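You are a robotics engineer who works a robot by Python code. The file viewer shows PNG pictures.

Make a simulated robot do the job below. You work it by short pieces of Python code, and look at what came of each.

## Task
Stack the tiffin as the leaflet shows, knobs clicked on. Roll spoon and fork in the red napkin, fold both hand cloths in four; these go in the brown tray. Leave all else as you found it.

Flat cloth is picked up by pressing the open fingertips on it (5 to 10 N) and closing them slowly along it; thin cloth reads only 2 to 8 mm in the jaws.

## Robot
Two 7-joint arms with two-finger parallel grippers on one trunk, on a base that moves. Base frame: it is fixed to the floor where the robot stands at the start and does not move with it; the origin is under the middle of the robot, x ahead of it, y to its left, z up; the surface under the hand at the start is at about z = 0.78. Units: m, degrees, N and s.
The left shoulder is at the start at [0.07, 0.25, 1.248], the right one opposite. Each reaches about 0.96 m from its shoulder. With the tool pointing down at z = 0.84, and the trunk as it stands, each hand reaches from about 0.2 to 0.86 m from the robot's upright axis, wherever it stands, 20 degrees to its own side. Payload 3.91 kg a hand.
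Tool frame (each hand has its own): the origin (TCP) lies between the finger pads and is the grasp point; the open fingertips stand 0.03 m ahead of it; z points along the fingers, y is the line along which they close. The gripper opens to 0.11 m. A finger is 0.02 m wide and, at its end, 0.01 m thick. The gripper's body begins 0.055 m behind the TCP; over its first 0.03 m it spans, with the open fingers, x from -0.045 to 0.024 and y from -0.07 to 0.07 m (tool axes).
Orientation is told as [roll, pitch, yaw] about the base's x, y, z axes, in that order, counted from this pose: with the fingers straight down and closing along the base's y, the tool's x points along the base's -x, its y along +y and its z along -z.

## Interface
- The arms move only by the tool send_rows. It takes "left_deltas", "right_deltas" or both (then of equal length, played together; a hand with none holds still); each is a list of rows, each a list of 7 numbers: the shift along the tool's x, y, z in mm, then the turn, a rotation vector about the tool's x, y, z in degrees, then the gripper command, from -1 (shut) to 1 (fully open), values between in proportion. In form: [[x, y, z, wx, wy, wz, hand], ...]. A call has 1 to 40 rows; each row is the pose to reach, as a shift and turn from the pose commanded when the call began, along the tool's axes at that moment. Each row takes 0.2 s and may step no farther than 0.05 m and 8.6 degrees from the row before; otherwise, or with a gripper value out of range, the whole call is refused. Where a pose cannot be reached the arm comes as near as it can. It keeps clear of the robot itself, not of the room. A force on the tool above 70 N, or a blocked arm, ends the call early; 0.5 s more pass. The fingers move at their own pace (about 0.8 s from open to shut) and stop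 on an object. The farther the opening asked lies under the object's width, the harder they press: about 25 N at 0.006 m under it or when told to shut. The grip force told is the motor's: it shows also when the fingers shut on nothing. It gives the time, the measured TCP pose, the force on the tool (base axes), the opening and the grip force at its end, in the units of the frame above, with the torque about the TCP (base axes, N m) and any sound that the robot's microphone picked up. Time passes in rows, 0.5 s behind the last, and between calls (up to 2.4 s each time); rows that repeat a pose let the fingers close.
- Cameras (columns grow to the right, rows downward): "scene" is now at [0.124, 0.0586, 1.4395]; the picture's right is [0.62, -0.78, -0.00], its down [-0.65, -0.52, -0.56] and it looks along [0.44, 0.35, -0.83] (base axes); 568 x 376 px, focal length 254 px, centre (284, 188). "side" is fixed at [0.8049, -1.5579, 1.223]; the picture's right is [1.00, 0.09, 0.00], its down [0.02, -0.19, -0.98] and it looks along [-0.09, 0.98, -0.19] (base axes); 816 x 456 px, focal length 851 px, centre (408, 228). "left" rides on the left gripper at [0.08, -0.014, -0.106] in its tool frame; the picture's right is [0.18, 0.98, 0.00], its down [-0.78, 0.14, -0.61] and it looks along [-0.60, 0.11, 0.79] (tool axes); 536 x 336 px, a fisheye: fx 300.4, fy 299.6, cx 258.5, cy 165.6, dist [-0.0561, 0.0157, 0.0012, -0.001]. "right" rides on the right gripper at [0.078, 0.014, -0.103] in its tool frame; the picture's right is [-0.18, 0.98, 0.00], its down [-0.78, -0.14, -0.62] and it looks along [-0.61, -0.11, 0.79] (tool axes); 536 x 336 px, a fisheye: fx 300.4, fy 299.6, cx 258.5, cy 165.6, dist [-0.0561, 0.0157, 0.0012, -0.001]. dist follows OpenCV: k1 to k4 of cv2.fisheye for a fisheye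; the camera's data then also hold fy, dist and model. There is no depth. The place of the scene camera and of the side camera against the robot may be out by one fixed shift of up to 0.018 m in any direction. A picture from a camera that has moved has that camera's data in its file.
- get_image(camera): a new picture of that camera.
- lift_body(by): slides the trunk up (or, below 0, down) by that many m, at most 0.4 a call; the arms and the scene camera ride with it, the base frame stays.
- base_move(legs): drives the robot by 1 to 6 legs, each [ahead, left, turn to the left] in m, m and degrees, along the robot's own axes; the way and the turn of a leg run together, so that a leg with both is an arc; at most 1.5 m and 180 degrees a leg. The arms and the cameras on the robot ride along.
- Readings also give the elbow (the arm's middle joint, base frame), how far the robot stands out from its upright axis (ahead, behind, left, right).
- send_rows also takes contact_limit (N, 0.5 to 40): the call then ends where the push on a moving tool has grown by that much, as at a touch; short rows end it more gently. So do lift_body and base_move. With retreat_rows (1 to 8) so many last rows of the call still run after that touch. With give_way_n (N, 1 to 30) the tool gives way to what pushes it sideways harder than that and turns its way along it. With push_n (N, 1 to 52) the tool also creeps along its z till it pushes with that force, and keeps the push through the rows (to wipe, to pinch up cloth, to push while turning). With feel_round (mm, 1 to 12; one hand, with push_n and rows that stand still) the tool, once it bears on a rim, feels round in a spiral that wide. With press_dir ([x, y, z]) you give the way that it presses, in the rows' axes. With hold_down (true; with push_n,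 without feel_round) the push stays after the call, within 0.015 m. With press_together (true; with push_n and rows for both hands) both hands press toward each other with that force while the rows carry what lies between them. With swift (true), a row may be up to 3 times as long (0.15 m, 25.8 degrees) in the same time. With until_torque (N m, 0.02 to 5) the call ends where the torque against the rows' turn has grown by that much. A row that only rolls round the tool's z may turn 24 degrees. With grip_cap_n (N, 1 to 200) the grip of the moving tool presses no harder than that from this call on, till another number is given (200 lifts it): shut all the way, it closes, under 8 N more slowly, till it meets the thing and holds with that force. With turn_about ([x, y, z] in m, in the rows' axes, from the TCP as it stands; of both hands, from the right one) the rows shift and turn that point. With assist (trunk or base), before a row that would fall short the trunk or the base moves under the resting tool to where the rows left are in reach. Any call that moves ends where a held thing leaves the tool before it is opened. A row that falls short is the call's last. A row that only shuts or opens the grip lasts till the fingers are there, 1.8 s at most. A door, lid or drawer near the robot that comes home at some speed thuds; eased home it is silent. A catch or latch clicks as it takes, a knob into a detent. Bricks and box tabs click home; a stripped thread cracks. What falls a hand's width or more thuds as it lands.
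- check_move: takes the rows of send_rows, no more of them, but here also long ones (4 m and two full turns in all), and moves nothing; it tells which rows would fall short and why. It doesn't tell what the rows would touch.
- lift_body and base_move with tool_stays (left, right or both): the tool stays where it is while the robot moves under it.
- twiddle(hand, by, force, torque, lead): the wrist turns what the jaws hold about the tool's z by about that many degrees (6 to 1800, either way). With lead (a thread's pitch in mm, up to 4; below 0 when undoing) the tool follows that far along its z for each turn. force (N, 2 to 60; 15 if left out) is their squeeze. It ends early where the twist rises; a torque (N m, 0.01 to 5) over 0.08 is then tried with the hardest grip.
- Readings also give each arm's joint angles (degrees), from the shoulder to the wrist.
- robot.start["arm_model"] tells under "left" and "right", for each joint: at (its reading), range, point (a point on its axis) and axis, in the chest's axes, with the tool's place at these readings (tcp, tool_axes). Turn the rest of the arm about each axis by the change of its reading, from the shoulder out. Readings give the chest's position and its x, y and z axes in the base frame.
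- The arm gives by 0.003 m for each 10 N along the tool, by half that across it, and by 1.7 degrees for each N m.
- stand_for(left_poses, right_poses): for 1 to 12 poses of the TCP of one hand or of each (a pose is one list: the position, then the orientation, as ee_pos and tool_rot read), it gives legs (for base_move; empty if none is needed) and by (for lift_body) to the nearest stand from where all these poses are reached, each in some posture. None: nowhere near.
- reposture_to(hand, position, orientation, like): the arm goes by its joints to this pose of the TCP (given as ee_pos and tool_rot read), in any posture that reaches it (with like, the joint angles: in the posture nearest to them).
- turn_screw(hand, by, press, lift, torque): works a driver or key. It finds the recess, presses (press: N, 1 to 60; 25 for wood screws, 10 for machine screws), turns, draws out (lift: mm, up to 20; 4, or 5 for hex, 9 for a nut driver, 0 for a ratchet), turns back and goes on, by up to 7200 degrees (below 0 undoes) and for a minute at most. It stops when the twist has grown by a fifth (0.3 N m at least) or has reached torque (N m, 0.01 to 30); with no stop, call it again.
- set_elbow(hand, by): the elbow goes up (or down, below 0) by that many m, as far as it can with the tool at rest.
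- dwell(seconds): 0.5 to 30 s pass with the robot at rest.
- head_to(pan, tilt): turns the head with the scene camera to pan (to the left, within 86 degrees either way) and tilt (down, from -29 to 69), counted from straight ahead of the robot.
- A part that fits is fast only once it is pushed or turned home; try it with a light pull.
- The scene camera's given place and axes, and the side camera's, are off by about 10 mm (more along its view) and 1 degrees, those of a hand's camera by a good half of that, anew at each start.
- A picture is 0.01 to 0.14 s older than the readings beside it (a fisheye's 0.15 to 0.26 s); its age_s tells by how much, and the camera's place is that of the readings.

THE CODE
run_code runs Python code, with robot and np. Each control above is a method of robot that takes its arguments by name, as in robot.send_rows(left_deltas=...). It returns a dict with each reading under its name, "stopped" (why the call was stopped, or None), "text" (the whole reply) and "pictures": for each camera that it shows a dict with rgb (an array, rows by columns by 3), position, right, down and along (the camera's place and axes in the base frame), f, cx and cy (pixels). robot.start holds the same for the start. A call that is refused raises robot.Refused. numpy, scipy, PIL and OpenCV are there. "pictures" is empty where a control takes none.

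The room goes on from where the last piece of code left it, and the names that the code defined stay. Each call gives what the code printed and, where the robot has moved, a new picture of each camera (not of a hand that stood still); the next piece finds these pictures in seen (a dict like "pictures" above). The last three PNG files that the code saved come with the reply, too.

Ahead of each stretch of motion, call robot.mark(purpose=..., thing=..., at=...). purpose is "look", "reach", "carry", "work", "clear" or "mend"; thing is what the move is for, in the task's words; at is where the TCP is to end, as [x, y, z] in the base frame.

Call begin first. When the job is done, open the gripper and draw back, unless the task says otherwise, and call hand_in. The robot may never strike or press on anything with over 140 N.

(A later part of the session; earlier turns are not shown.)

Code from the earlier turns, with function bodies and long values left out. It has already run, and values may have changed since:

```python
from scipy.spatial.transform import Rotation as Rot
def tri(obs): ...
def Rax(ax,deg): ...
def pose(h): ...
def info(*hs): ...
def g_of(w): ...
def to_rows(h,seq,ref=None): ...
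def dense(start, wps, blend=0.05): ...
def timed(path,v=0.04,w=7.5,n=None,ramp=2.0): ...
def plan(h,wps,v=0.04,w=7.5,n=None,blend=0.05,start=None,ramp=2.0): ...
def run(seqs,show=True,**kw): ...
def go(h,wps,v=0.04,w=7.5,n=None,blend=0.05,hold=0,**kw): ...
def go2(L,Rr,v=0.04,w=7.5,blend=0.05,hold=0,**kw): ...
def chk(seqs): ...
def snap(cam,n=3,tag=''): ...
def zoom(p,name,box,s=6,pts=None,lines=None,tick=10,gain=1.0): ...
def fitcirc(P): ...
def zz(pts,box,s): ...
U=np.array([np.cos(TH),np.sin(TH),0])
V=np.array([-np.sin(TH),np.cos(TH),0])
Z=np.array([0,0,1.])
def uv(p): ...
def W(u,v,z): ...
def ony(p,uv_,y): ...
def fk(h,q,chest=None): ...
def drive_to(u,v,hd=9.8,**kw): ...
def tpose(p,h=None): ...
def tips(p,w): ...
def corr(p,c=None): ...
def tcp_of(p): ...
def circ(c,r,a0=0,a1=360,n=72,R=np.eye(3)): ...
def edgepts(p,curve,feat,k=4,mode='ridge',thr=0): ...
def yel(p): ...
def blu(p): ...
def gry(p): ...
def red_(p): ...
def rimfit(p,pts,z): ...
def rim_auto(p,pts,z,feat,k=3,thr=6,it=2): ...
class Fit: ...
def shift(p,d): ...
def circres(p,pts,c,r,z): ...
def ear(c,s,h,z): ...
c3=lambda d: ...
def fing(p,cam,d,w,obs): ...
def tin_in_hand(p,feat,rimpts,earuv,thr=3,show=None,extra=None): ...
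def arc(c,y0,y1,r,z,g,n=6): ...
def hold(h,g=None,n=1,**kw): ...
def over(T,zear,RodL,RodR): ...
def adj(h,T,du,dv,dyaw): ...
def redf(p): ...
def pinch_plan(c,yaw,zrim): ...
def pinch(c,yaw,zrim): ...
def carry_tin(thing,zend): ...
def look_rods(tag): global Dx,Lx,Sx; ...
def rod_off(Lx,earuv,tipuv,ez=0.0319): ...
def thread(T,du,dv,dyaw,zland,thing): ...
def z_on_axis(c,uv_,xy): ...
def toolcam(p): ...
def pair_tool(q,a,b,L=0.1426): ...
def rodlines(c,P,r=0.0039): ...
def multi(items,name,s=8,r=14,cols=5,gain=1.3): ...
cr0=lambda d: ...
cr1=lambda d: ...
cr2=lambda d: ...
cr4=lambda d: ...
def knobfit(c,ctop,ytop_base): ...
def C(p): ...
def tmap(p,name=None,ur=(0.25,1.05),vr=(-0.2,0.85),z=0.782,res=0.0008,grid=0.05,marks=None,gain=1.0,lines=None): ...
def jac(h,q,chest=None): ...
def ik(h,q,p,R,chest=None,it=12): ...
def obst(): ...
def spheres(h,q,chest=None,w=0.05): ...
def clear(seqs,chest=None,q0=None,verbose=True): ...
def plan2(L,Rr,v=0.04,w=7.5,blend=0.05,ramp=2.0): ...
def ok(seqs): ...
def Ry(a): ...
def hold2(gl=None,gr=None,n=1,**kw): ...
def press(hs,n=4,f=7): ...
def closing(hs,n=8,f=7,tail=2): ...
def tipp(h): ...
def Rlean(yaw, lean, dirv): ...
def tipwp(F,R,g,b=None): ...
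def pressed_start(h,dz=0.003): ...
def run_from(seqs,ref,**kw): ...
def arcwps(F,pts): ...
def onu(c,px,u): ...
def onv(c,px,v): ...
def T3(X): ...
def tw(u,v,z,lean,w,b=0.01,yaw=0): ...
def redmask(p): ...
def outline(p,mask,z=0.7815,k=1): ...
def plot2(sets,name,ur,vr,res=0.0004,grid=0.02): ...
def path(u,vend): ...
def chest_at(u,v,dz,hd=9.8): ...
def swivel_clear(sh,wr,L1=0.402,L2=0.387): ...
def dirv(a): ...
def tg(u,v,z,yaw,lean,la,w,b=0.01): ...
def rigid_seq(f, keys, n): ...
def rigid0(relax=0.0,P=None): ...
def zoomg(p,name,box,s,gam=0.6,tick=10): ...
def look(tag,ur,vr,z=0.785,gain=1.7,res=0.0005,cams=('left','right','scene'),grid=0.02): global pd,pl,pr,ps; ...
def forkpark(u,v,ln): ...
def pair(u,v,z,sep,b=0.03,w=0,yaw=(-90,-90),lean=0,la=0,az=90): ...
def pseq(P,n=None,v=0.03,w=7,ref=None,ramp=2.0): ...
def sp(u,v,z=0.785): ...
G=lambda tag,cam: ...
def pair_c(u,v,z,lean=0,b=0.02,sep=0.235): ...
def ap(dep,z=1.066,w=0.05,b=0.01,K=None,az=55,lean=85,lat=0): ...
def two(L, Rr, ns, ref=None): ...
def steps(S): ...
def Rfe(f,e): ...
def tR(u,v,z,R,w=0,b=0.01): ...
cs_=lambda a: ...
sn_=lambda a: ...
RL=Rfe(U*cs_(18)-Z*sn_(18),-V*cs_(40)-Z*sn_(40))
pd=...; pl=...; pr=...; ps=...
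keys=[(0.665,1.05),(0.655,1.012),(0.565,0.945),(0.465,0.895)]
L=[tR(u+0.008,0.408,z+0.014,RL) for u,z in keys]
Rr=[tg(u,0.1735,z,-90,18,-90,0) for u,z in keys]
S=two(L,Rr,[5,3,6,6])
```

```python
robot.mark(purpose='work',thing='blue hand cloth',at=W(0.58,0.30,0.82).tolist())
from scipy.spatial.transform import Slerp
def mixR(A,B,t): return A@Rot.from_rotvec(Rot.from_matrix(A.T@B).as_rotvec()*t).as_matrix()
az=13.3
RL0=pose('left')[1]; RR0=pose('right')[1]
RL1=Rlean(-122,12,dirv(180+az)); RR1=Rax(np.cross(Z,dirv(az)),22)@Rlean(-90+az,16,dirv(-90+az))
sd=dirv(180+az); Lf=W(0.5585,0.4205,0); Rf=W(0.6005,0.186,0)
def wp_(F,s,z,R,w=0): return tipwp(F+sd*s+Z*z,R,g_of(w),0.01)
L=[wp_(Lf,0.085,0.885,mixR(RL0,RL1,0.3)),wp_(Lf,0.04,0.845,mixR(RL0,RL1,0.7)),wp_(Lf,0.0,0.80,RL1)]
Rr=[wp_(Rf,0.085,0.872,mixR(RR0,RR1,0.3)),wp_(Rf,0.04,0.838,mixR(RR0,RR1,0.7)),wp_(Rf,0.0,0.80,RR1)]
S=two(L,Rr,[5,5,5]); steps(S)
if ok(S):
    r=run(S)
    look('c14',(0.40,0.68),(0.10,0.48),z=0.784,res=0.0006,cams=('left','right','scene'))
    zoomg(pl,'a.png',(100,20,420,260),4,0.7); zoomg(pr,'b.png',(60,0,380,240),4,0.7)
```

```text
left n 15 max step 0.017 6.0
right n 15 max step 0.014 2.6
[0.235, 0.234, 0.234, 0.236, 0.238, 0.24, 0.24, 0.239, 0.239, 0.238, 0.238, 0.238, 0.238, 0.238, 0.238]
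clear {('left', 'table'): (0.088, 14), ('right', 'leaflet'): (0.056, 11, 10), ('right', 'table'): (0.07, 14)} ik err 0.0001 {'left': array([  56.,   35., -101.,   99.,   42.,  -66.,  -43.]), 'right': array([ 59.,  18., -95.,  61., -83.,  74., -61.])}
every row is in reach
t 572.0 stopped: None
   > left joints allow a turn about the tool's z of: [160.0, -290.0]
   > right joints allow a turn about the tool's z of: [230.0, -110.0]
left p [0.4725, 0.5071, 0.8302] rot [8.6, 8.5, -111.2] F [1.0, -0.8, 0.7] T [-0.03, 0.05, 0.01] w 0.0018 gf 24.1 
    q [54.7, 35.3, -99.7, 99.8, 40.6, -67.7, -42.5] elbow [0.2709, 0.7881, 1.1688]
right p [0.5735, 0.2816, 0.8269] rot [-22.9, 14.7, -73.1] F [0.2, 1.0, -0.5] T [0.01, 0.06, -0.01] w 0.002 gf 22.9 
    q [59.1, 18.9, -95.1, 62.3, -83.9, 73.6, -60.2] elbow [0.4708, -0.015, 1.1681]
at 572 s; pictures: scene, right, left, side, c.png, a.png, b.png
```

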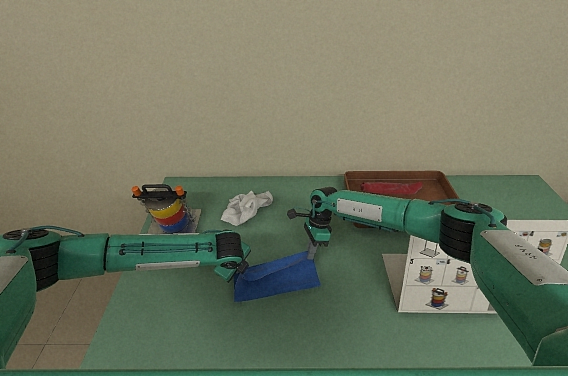

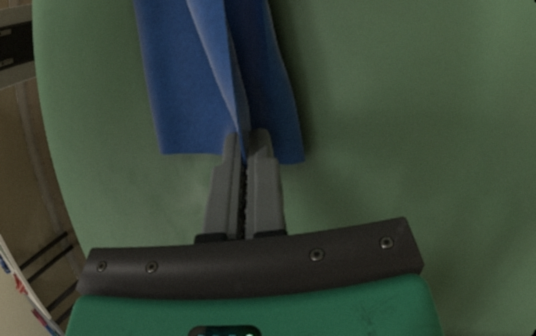

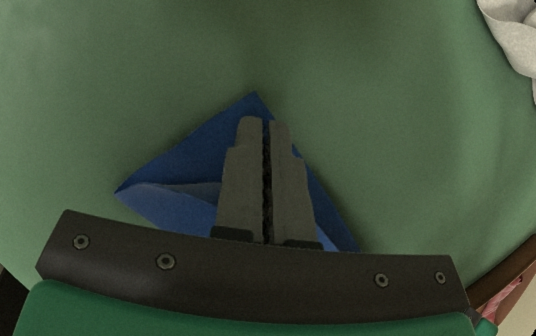

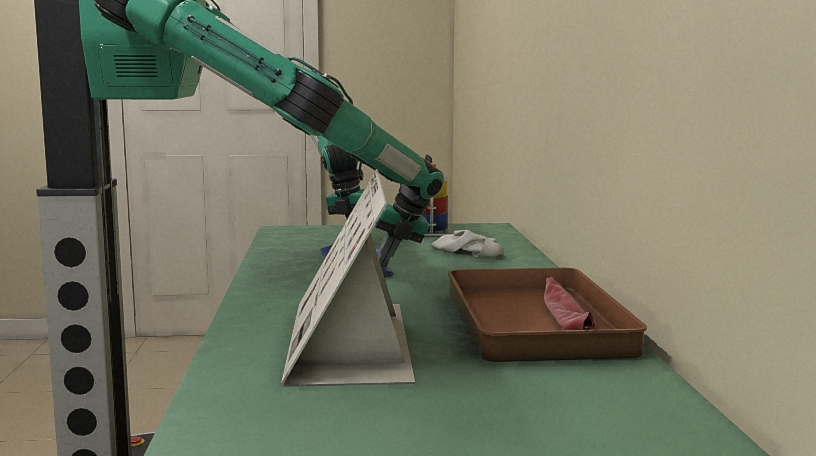

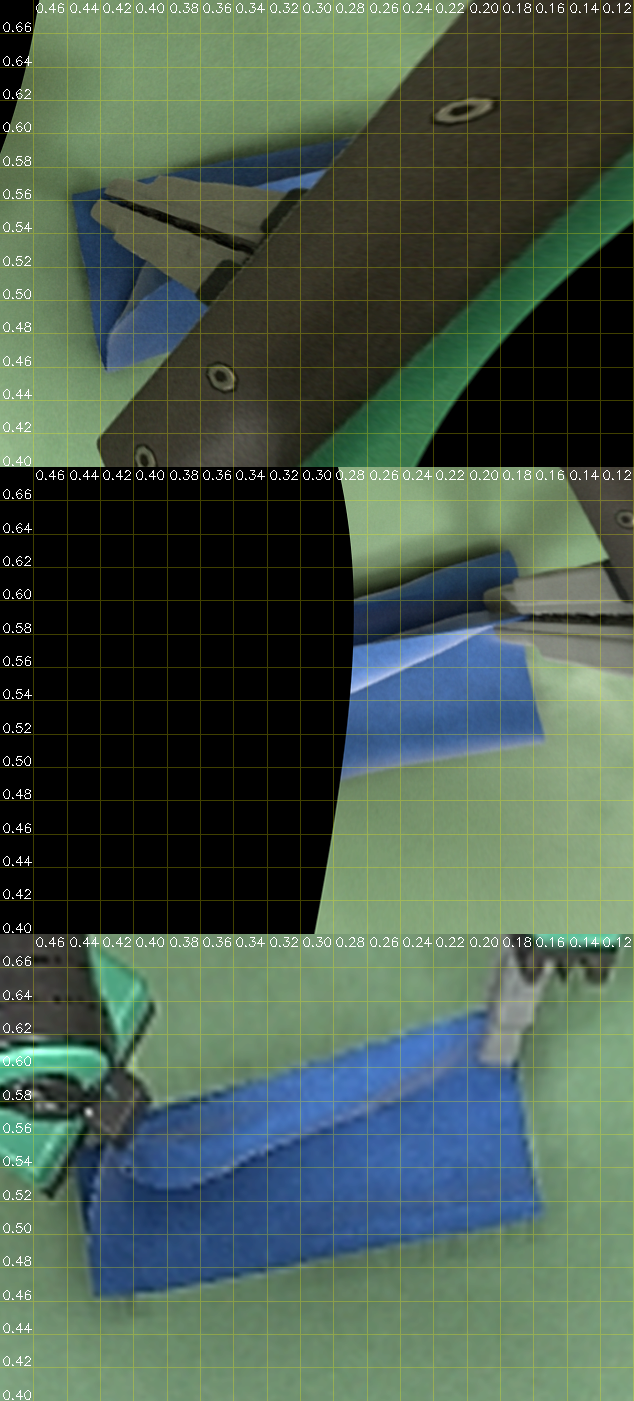

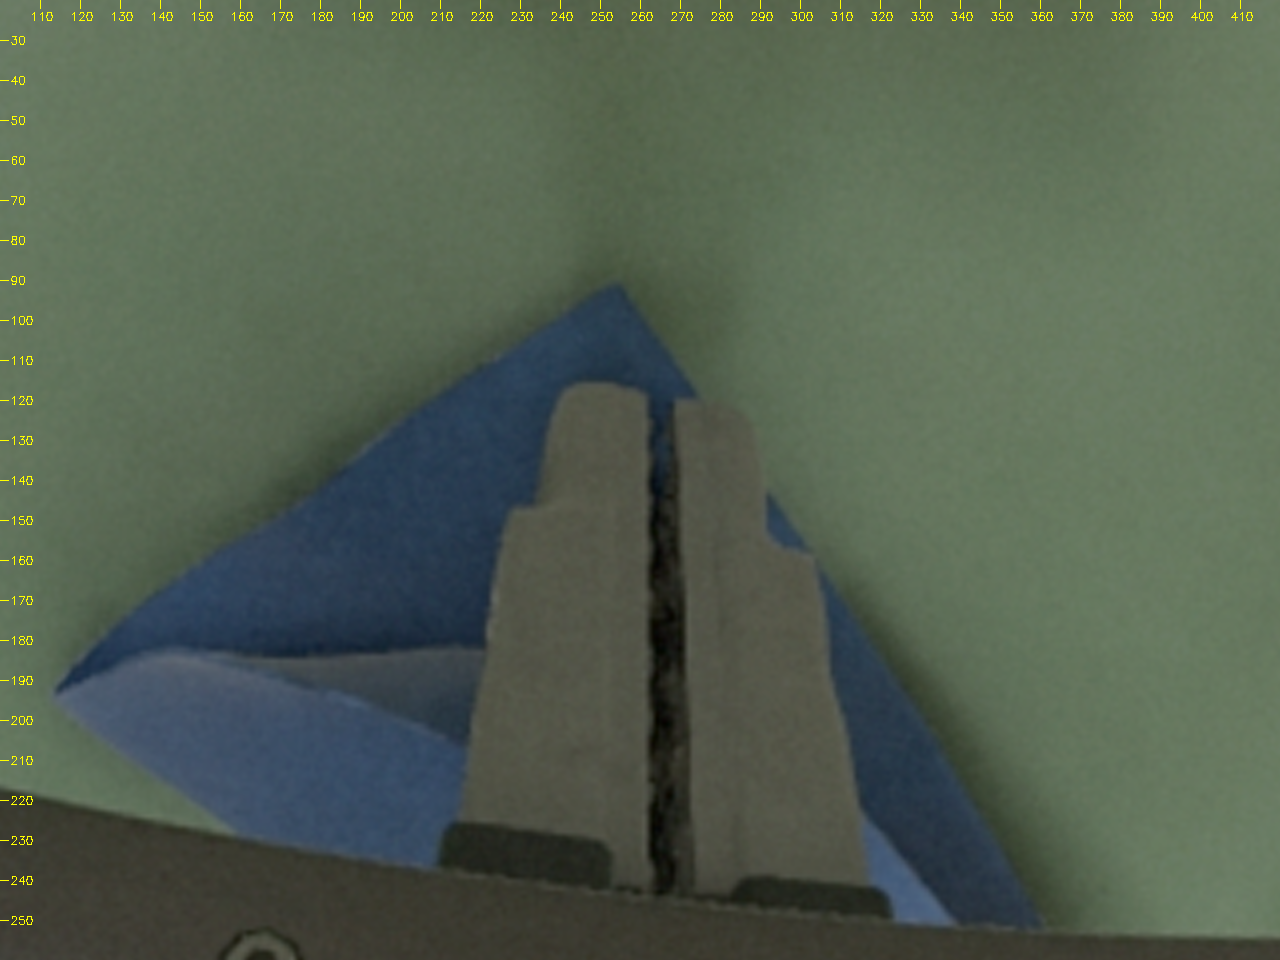

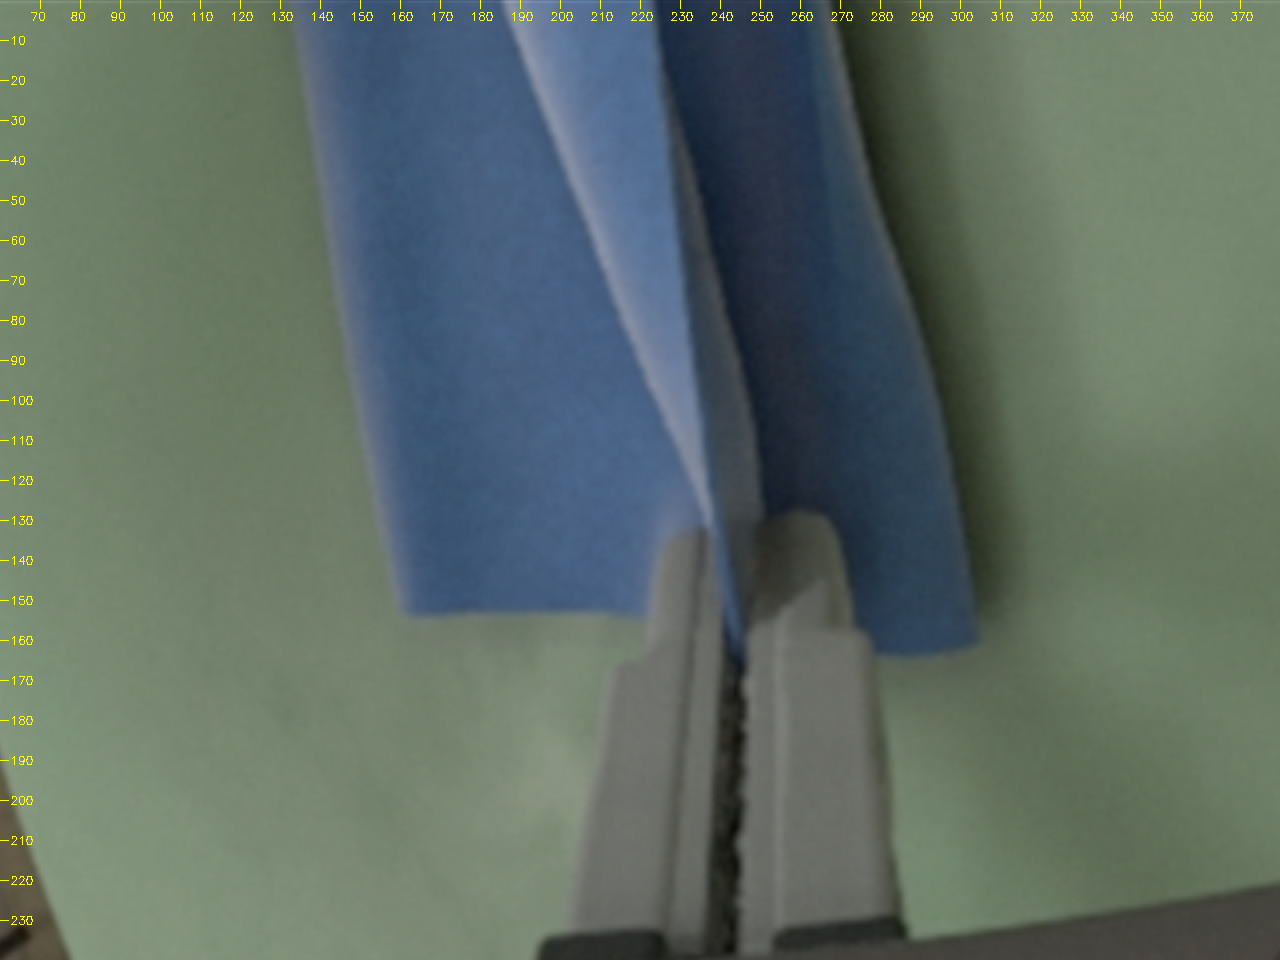

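```python
p13=G('c13','side'); zoomg(p13,'a.png',(372,255,402,285),30,0.6,tick=5)
pd=snap('side',8,'c14'); zoomg(pd,'b.png',(372,255,402,285),30,0.6,tick=5)
p=G('c13','right'); q=dict(p); a=p['rgb'].astype(float); q['rgb']=np.clip((a/255)**0.6*255*1.2,0,255).astype(np.uint8); zoom(q,'c.png',(280,0,440,140),7)
```

```text
at 572 s; pictures: a.png, b.png, c.png
```

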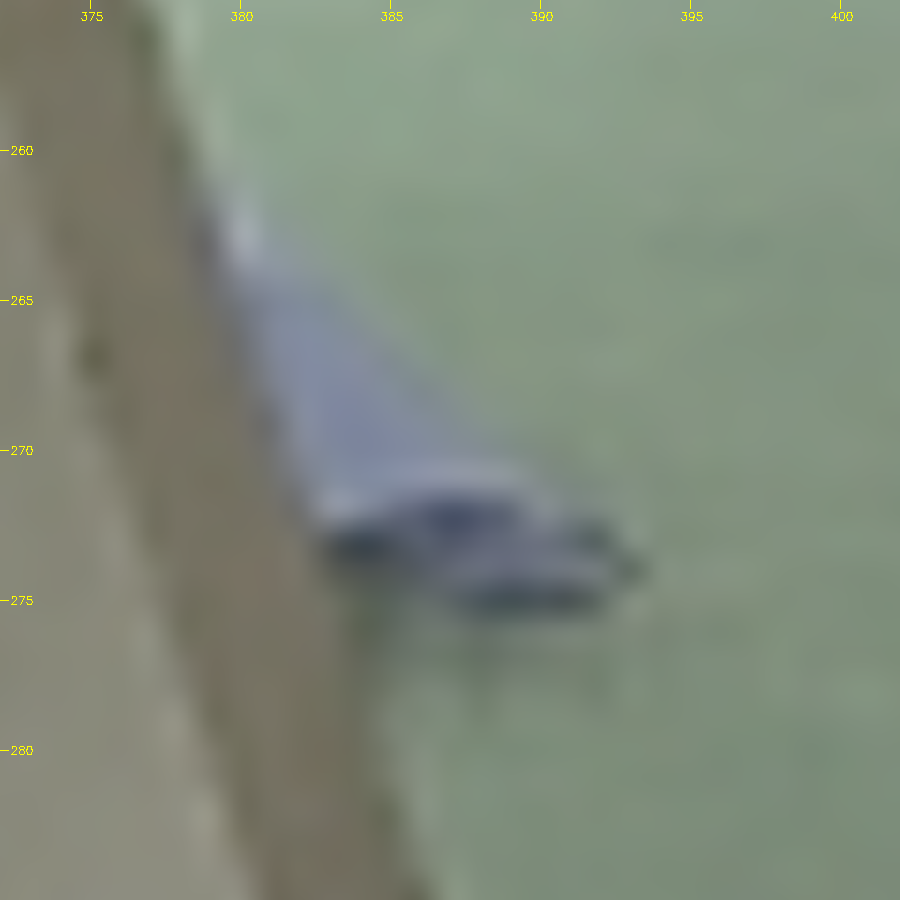

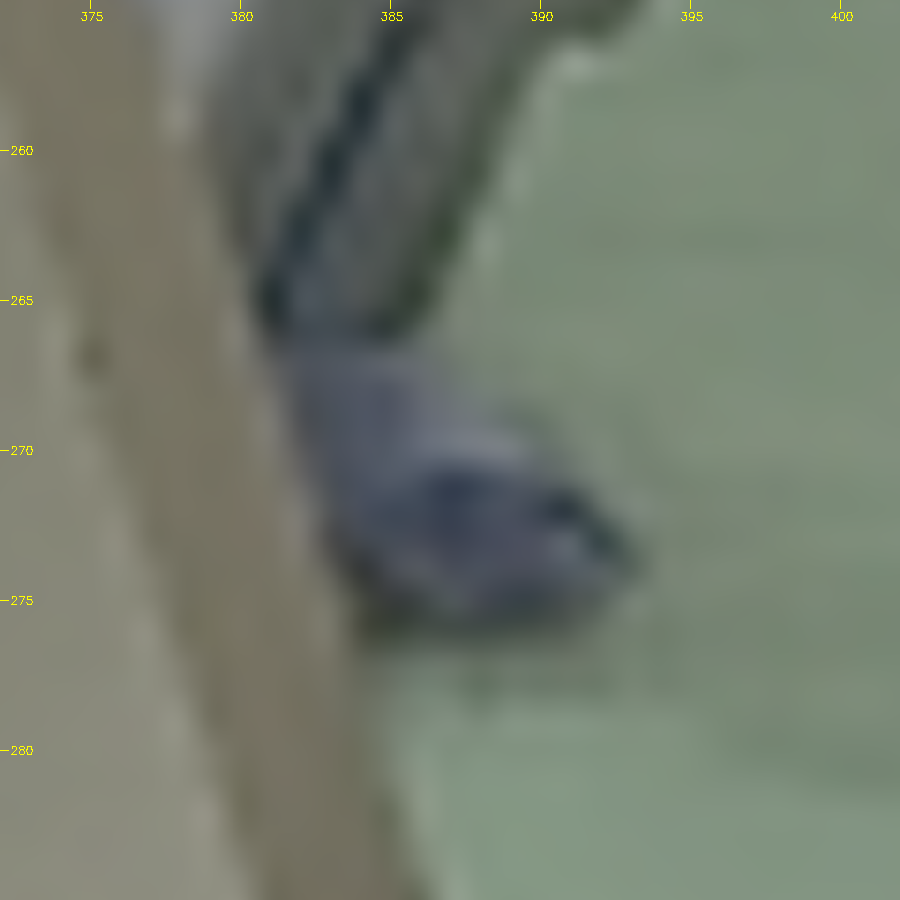

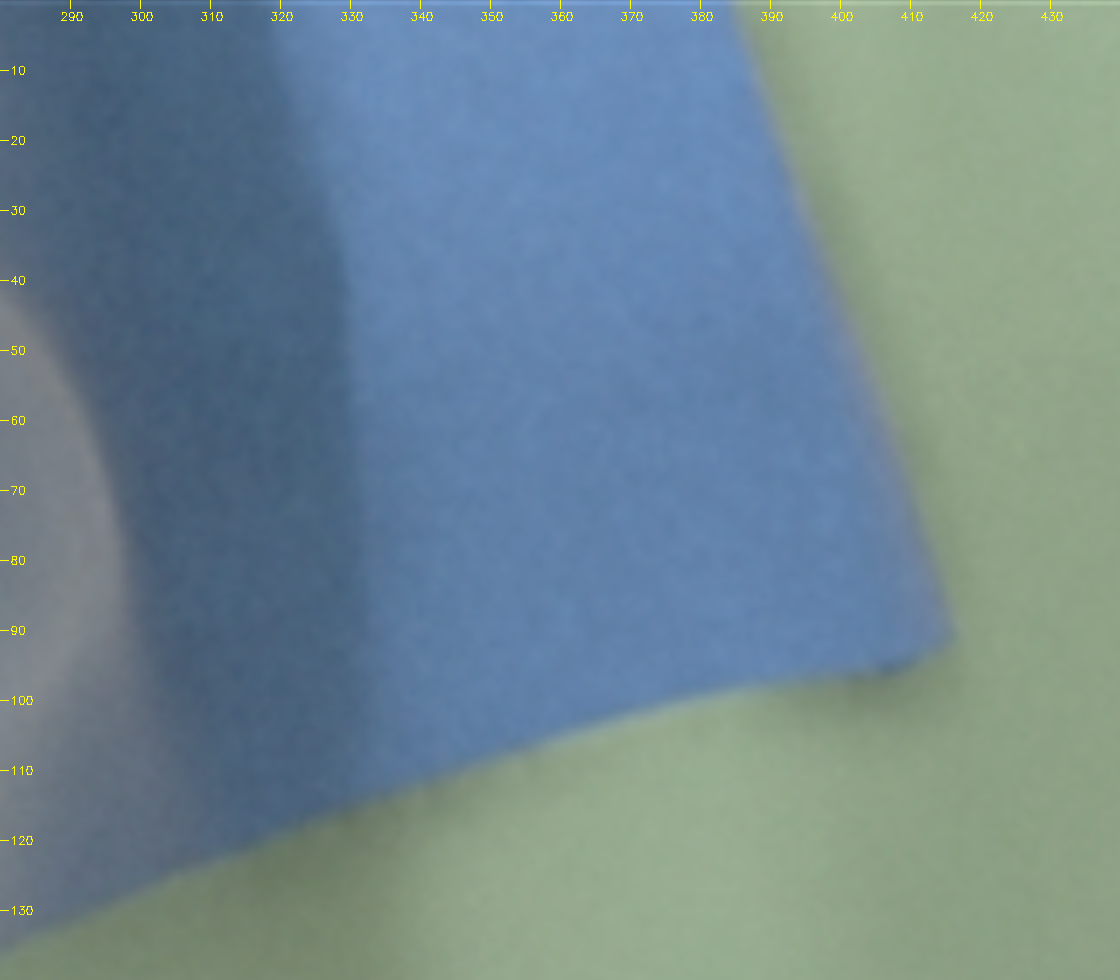

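```python
robot.mark(purpose='mend',thing='blue hand cloth',at=W(0.69,0.29,1.09).tolist())
RR0=Rlean(-90,18,dirv(-90))
L=[tR(0.575,0.413,0.90,mixR(RL1,RL,0.45)),tR(0.63,0.405,1.01,mixR(RL1,RL,0.85)),tR(0.698,0.40,1.078,RL)]
Rr=[tR(0.60,0.18,0.89,mixR(RR1,RR0,0.5)),tR(0.63,0.171,0.997,mixR(RR1,RR0,0.9)),tR(0.69,0.1655,1.064,RR0)]
S=two(L,Rr,[6,5,6]); steps(S)
if ok(S):
    r=run(S)
    ps=snap('scene',2,'c15'); pr=snap('right',2,'c15'); pd=snap('side',2,'c15'); pl=snap('left',2,'c15')
    zoomg(ps,'a.png',(200,140,370,280),6,0.7); zoomg(pd,'b.png',(350,90,470,280),5,0.7)
```

```text
left n 17 max step 0.028 6.3
right n 17 max step 0.028 2.8
[0.239, 0.239, 0.238, 0.237, 0.236, 0.235, 0.234, 0.234, 0.234, 0.234, 0.234, 0.234, 0.235, 0.235, 0.235, 0.235, 0.235]
clear {('left', 'table'): (0.092, 0), ('right', 'leaflet'): (0.058, 0, 9), ('right', 'table'): (0.074, 0)} ik err 0.0002 {'left': array([ 66.,  40., -99., 117., -12., -79., -29.]), 'right': array([ 78.,  35., -87.,  91., -89.,  72., -36.])}
every row is in reach
t 575.7 stopped: None
   > left joints allow a turn about the tool's z of: [180.0, -290.0]
   > right joints allow a turn about the tool's z of: [210.0, -130.0]
left p [0.5929, 0.507, 1.0869] rot [67.3, 36.5, -94.5] F [0.3, -0.2, 0.4] T [0.0, 0.1, 0.04] w 0.0018 gf 24.0 
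    q [66.2, 39.4, -99.3, 117.6, -12.1, -79.0, -29.4] elbow [0.2861, 0.815, 1.2351]
right p [0.6529, 0.2717, 1.0929] rot [0.0, 17.9, -80.3] F [0.3, 0.2, -0.1] T [-0.02, 0.06, 0.0] w 0.002 gf 22.5 
    q [78.5, 35.3, -86.9, 91.4, -89.5, 71.8, -35.3] elbow [0.4911, -0.117, 1.301]
at 577 s; pictures: scene, right, left, side, a.png, b.png
```

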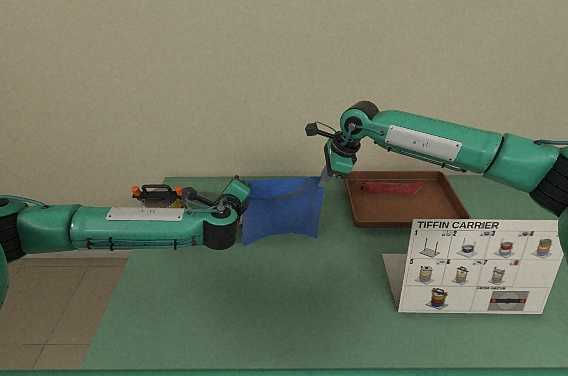

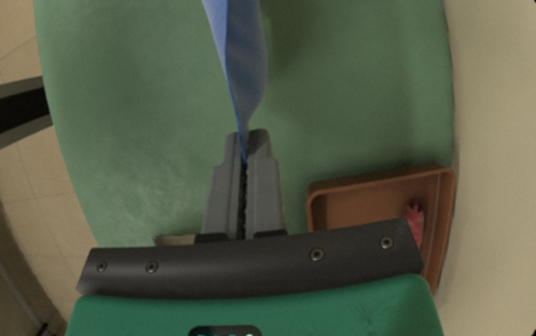

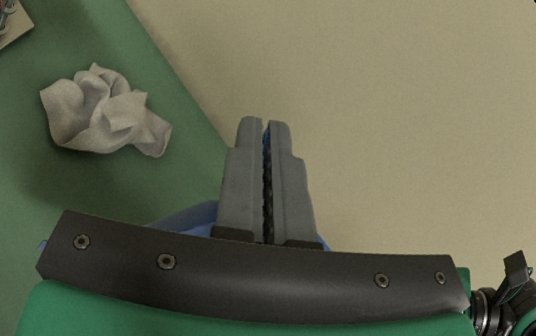

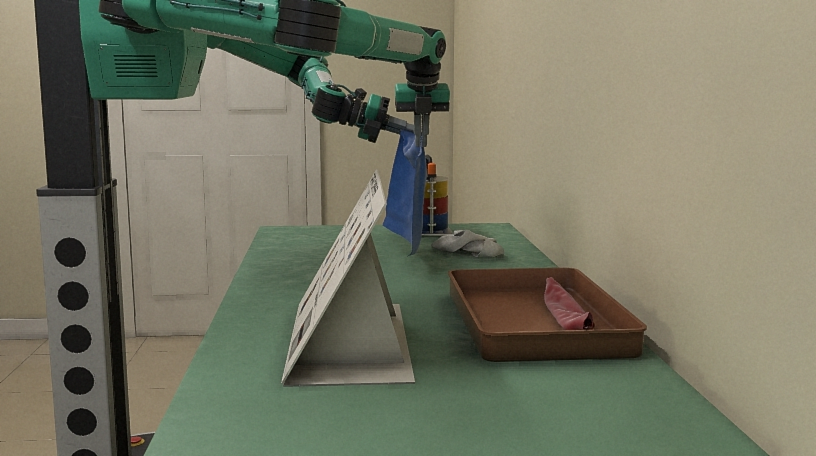

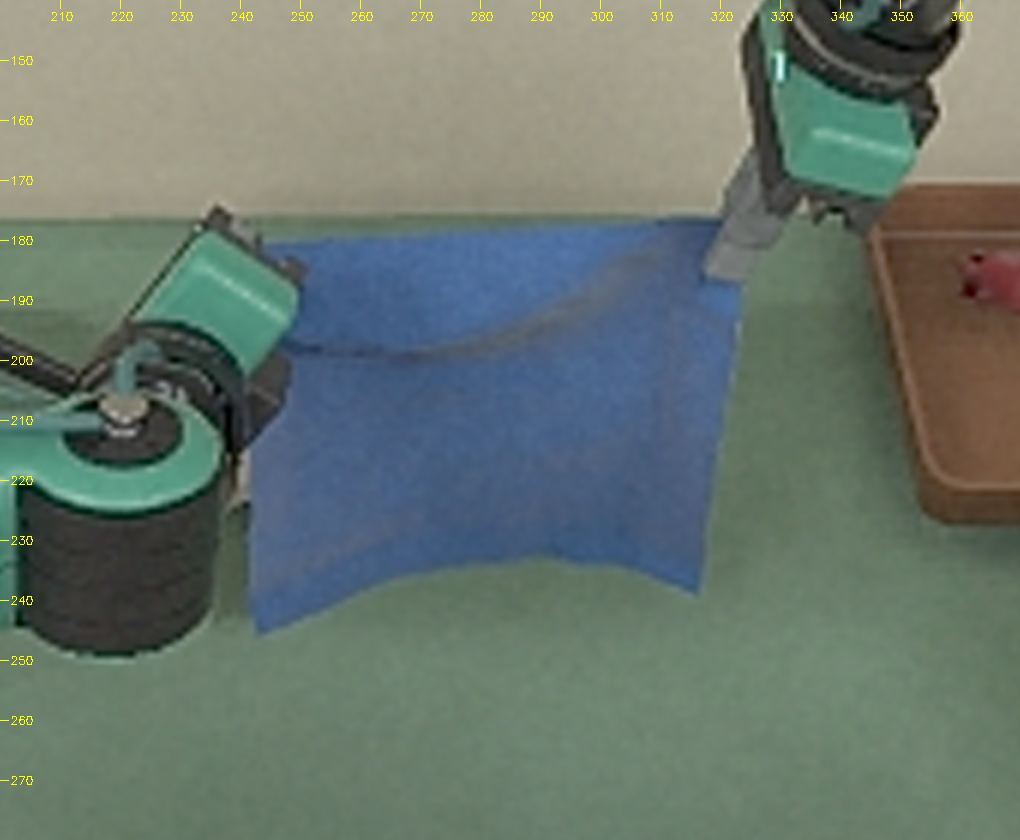

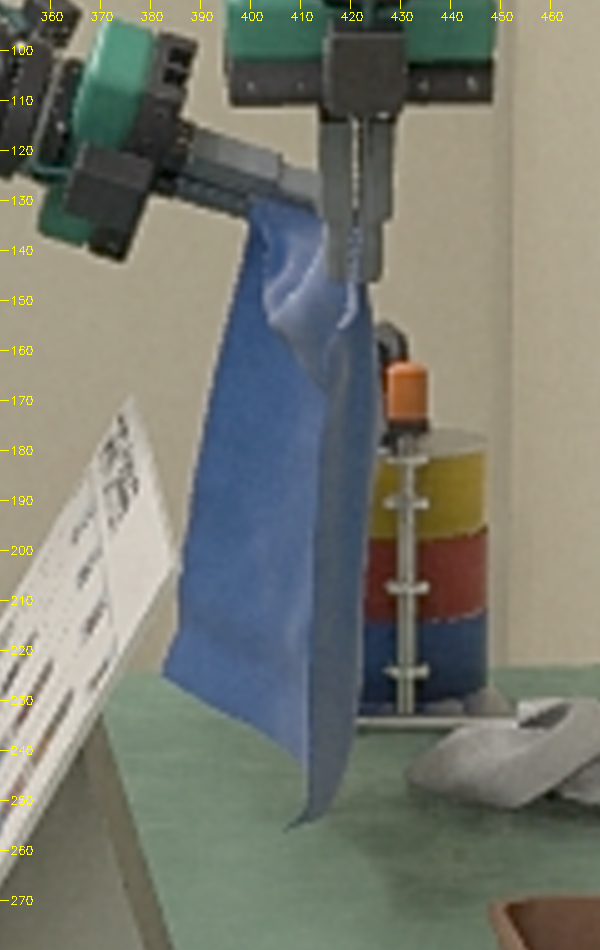

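```python
cs,cd=C(ps),C(pd)
for nm,obs in [('left',[(cs,(243,245.5)),(cd,(382.5,225))]),('right',[(cs,(316.5,239)),(cd,(406.5,256))]),('mid',[(cs,(290,233)),(cd,(418,247))])]:
    X,res=tri(obs); print(nm,T3(X),res)
print(T3(tipp('left')),T3(tipp('right')))
```

```text
left [0.616  0.4031 0.8505] [array([0., 0.]), array([-0.,  0.])]
right [0.6561 0.1575 0.8243] [array([-0. , -0.2]), array([-0.3,  0.2])]
mid [0.6863 0.2484 0.8229] [array([-0.1, -1.3]), array([-1.7,  1.1])]
[0.6991 0.3985 1.0776] [0.6896 0.1658 1.0644]
at 577 s; pictures: none, as the robot has not moved
```

```python
robot.mark(purpose='work',thing='blue hand cloth',at=W(0.42,0.285,0.92).tolist())
keys=[(0.678,1.026),(0.56,0.997),(0.485,0.955),(0.415,0.897)]
L=[tR(u+0.012,0.40,z-0.003,RL) for u,z in keys]; Rr=[tg(u,0.1655,z,-90,18,-90,0) for u,z in keys]
S=two(L,Rr,[3,6,4,5]); steps(S)
if ok(S):
    r=run(S)
    look('c16',(0.36,0.66),(0.10,0.48),z=0.782,res=0.0006,cams=('left','right','scene'))
    zoomg(pl,'a.png',(60,20,340,260),4,0.6); zoomg(pr,'b.png',(180,0,480,200),4,0.6)
```

```text
left n 18 max step 0.028 0.2
right n 18 max step 0.027 0.1
[0.233, 0.233, 0.234, 0.235, 0.236, 0.236, 0.235, 0.235, 0.235, 0.235, 0.235, 0.235, 0.235, 0.235, 0.235, 0.235, 0.235, 0.235]
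clear {('left', 'table'): (0.088, 17)} ik err 0.0002 {'left': array([  37.,   35., -119.,  118.,  -49., -101.,  -16.]), 'right': array([  57.,   46., -101.,  125., -129.,   59.,   -4.])}
every row is in reach
t 580.9 stopped: None
   > left joints allow a turn about the tool's z of: [170.0, -210.0]
   > right joints allow a turn about the tool's z of: [240.0, -200.0]
left p [0.3239, 0.4612, 0.903] rot [67.2, 36.3, -93.9] F [0.5, -0.4, 0.4] T [0.01, 0.09, 0.05] w 0.0018 gf 23.7 
    q [34.0, 36.1, -116.0, 118.4, -50.1, -99.9, -17.5] elbow [0.1772, 0.7772, 1.0862]
right p [0.3828, 0.2239, 0.9246] rot [-0.1, 17.9, -80.4] F [0.3, 0.4, -0.2] T [0.0, 0.08, 0.01] w 0.002 gf 23.2 
    q [57.3, 45.8, -101.6, 124.9, -128.8, 58.6, -3.5] elbow [0.4159, -0.1901, 1.2059]
at 581 s; pictures: scene, right, left, side, c.png, a.png, b.png
```

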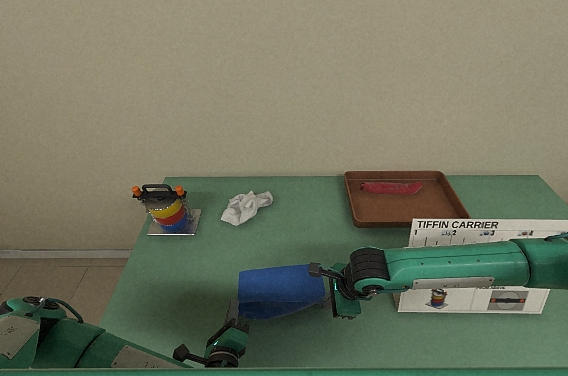

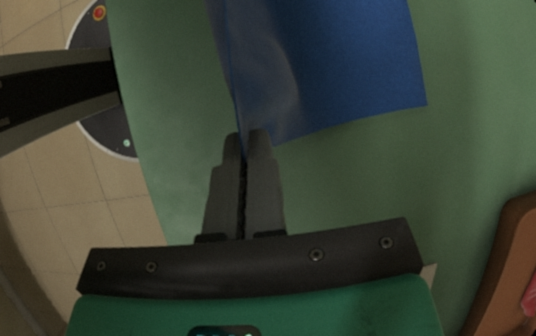

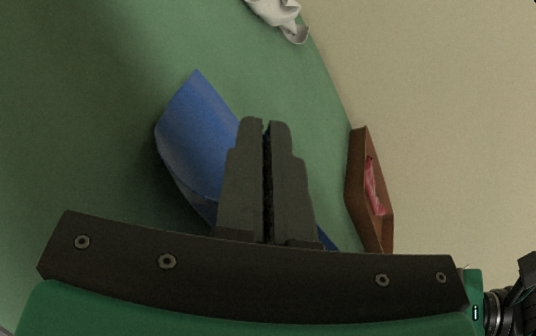

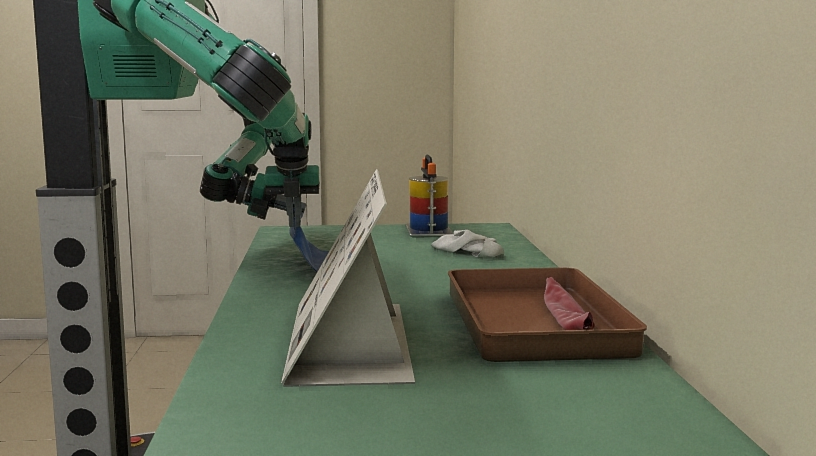

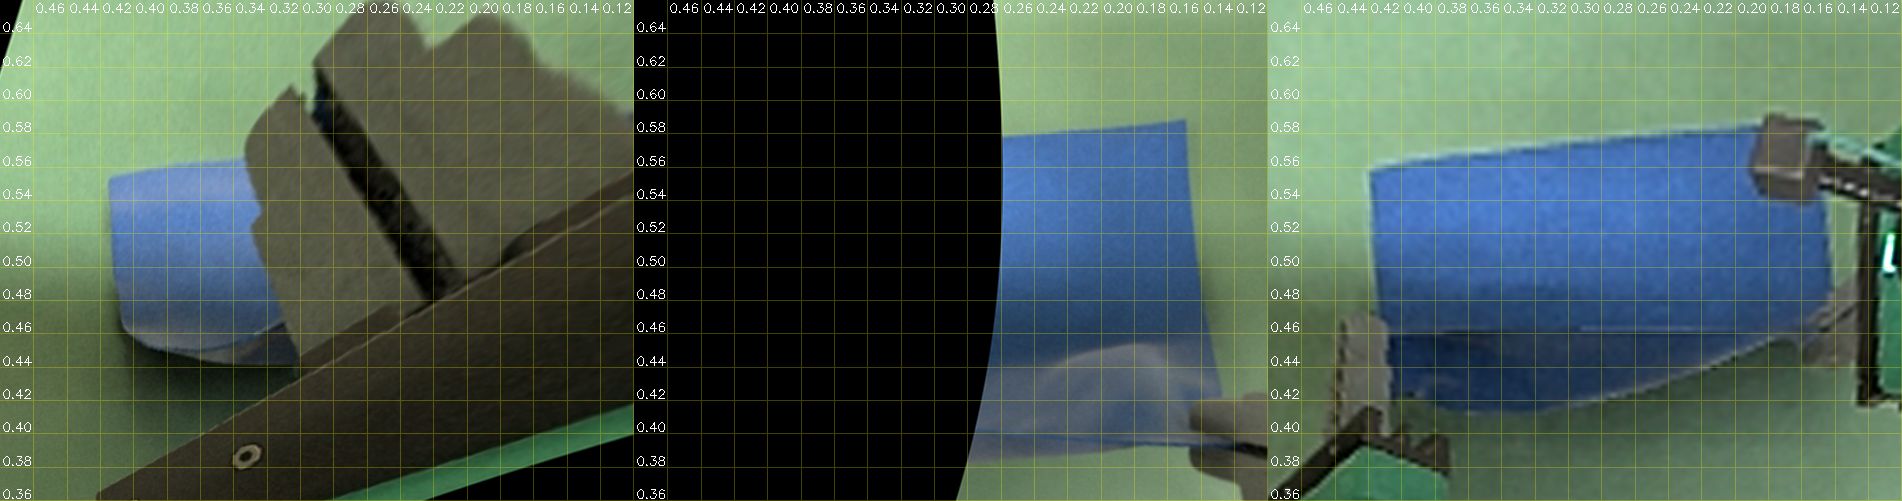

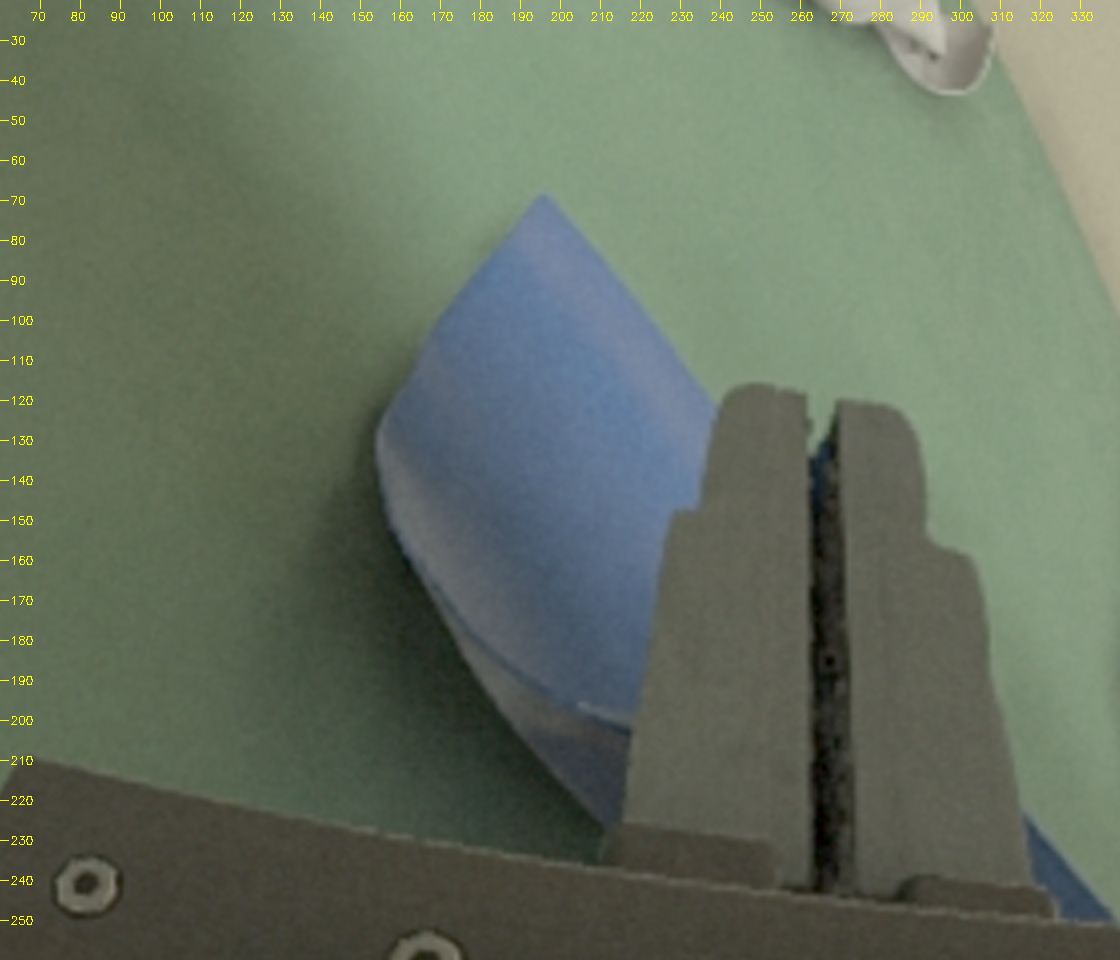

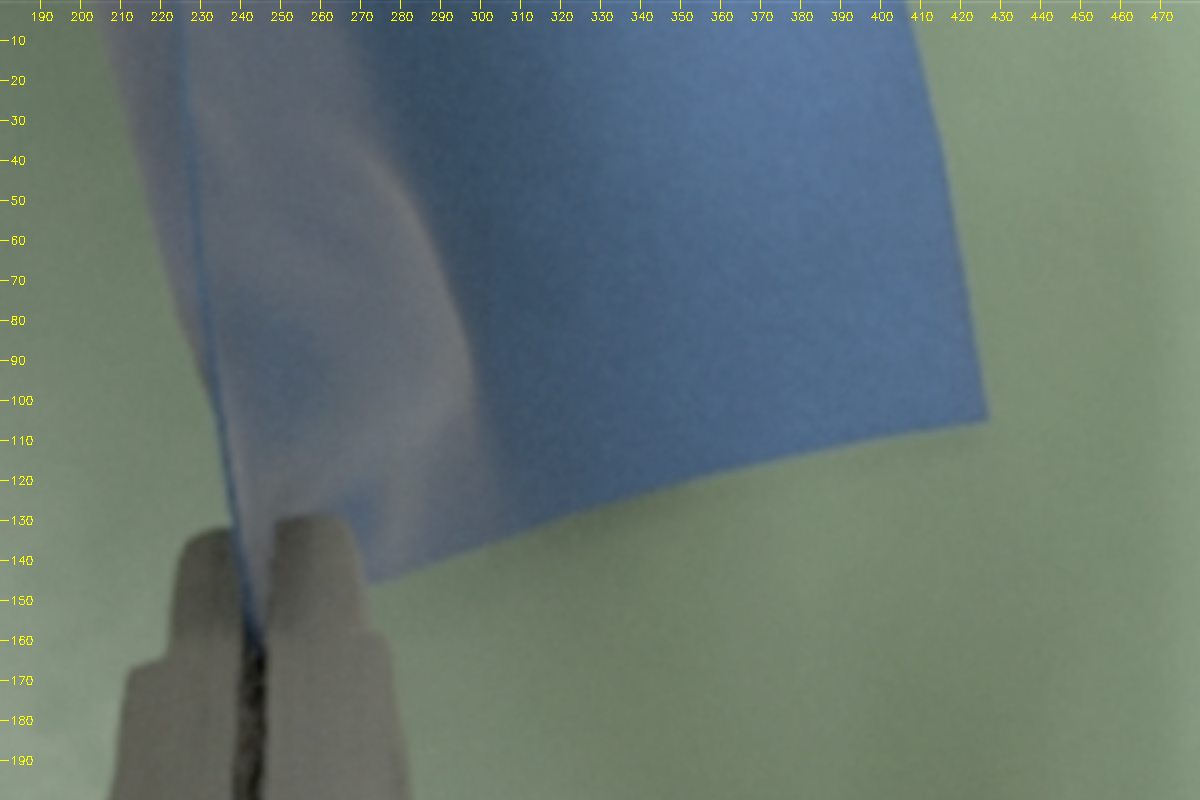

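```python
robot.mark(purpose='work',thing='blue hand cloth',at=W(0.556,0.283,0.817).tolist())
az=7.1
RL0=pose('left')[1]; RR0=pose('right')[1]
RL1=Rlean(-125,10,dirv(180+az)); RR1=Rax(np.cross(Z,dirv(az)),20)@Rlean(-90+az,16,dirv(-90+az))
sd=dirv(180+az); Lf=W(0.550,0.402,0); Rf=W(0.566,0.164,0)
L=[wp_(Lf,0.075,0.875,mixR(RL0,RL1,0.3)),wp_(Lf,0.03,0.838,mixR(RL0,RL1,0.7)),wp_(Lf,0.0,0.787,RL1)]
Rr=[wp_(Rf,0.08,0.872,mixR(RR0,RR1,0.3)),wp_(Rf,0.03,0.836,mixR(RR0,RR1,0.7)),wp_(Rf,0.0,0.791,RR1)]
S=two(L,Rr,[5,5,6]); steps(S)
if ok(S):
    r=run(S)
    look('c17',(0.36,0.66),(0.10,0.48),z=0.784,res=0.0006,cams=('left','right','scene'))
    zoomg(pl,'a.png',(80,20,420,260),4,0.6); zoomg(pr,'b.png',(60,0,380,240),4,0.6)
```

```text
left n 16 max step 0.015 6.2
right n 16 max step 0.019 2.1
[0.235, 0.236, 0.237, 0.238, 0.239, 0.239, 0.239, 0.239, 0.239, 0.239, 0.239, 0.239, 0.239, 0.239, 0.239, 0.239]
clear {('left', 'table'): (0.077, 15), ('right', 'leaflet'): (0.039, 15, 10), ('right', 'table'): (0.064, 15)} ik err 0.0002 {'left': array([ 52.,  33., -97.,  97.,  42., -67., -48.]), 'right': array([ 59.,  26., -99.,  72., -85.,  65., -52.])}
every row is in reach
t 584.5 stopped: None
   > left joints allow a turn about the tool's z of: [150.0, -290.0]
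   > right joints allow a turn about the tool's z of: [220.0, -120.0]
left p [0.4692, 0.488, 0.8171] rot [7.5, 6.7, -115.0] F [0.7, -0.3, 0.6] T [-0.02, 0.05, 0.01] w 0.0018 gf 23.7 
    q [50.7, 33.5, -95.8, 97.7, 40.7, -68.0, -48.4] elbow [0.2651, 0.7759, 1.148]
right p [0.5422, 0.2542, 0.8188] rot [-20.6, 15.2, -78.6] F [0.3, 0.3, -0.2] T [0.03, 0.06, -0.01] w 0.002 gf 22.6 
    q [58.3, 26.3, -97.9, 73.6, -85.7, 65.4, -51.3] elbow [0.4621, -0.0661, 1.1729]
at 584 s; pictures: scene, right, left, side, c.png, a.png, b.png
```

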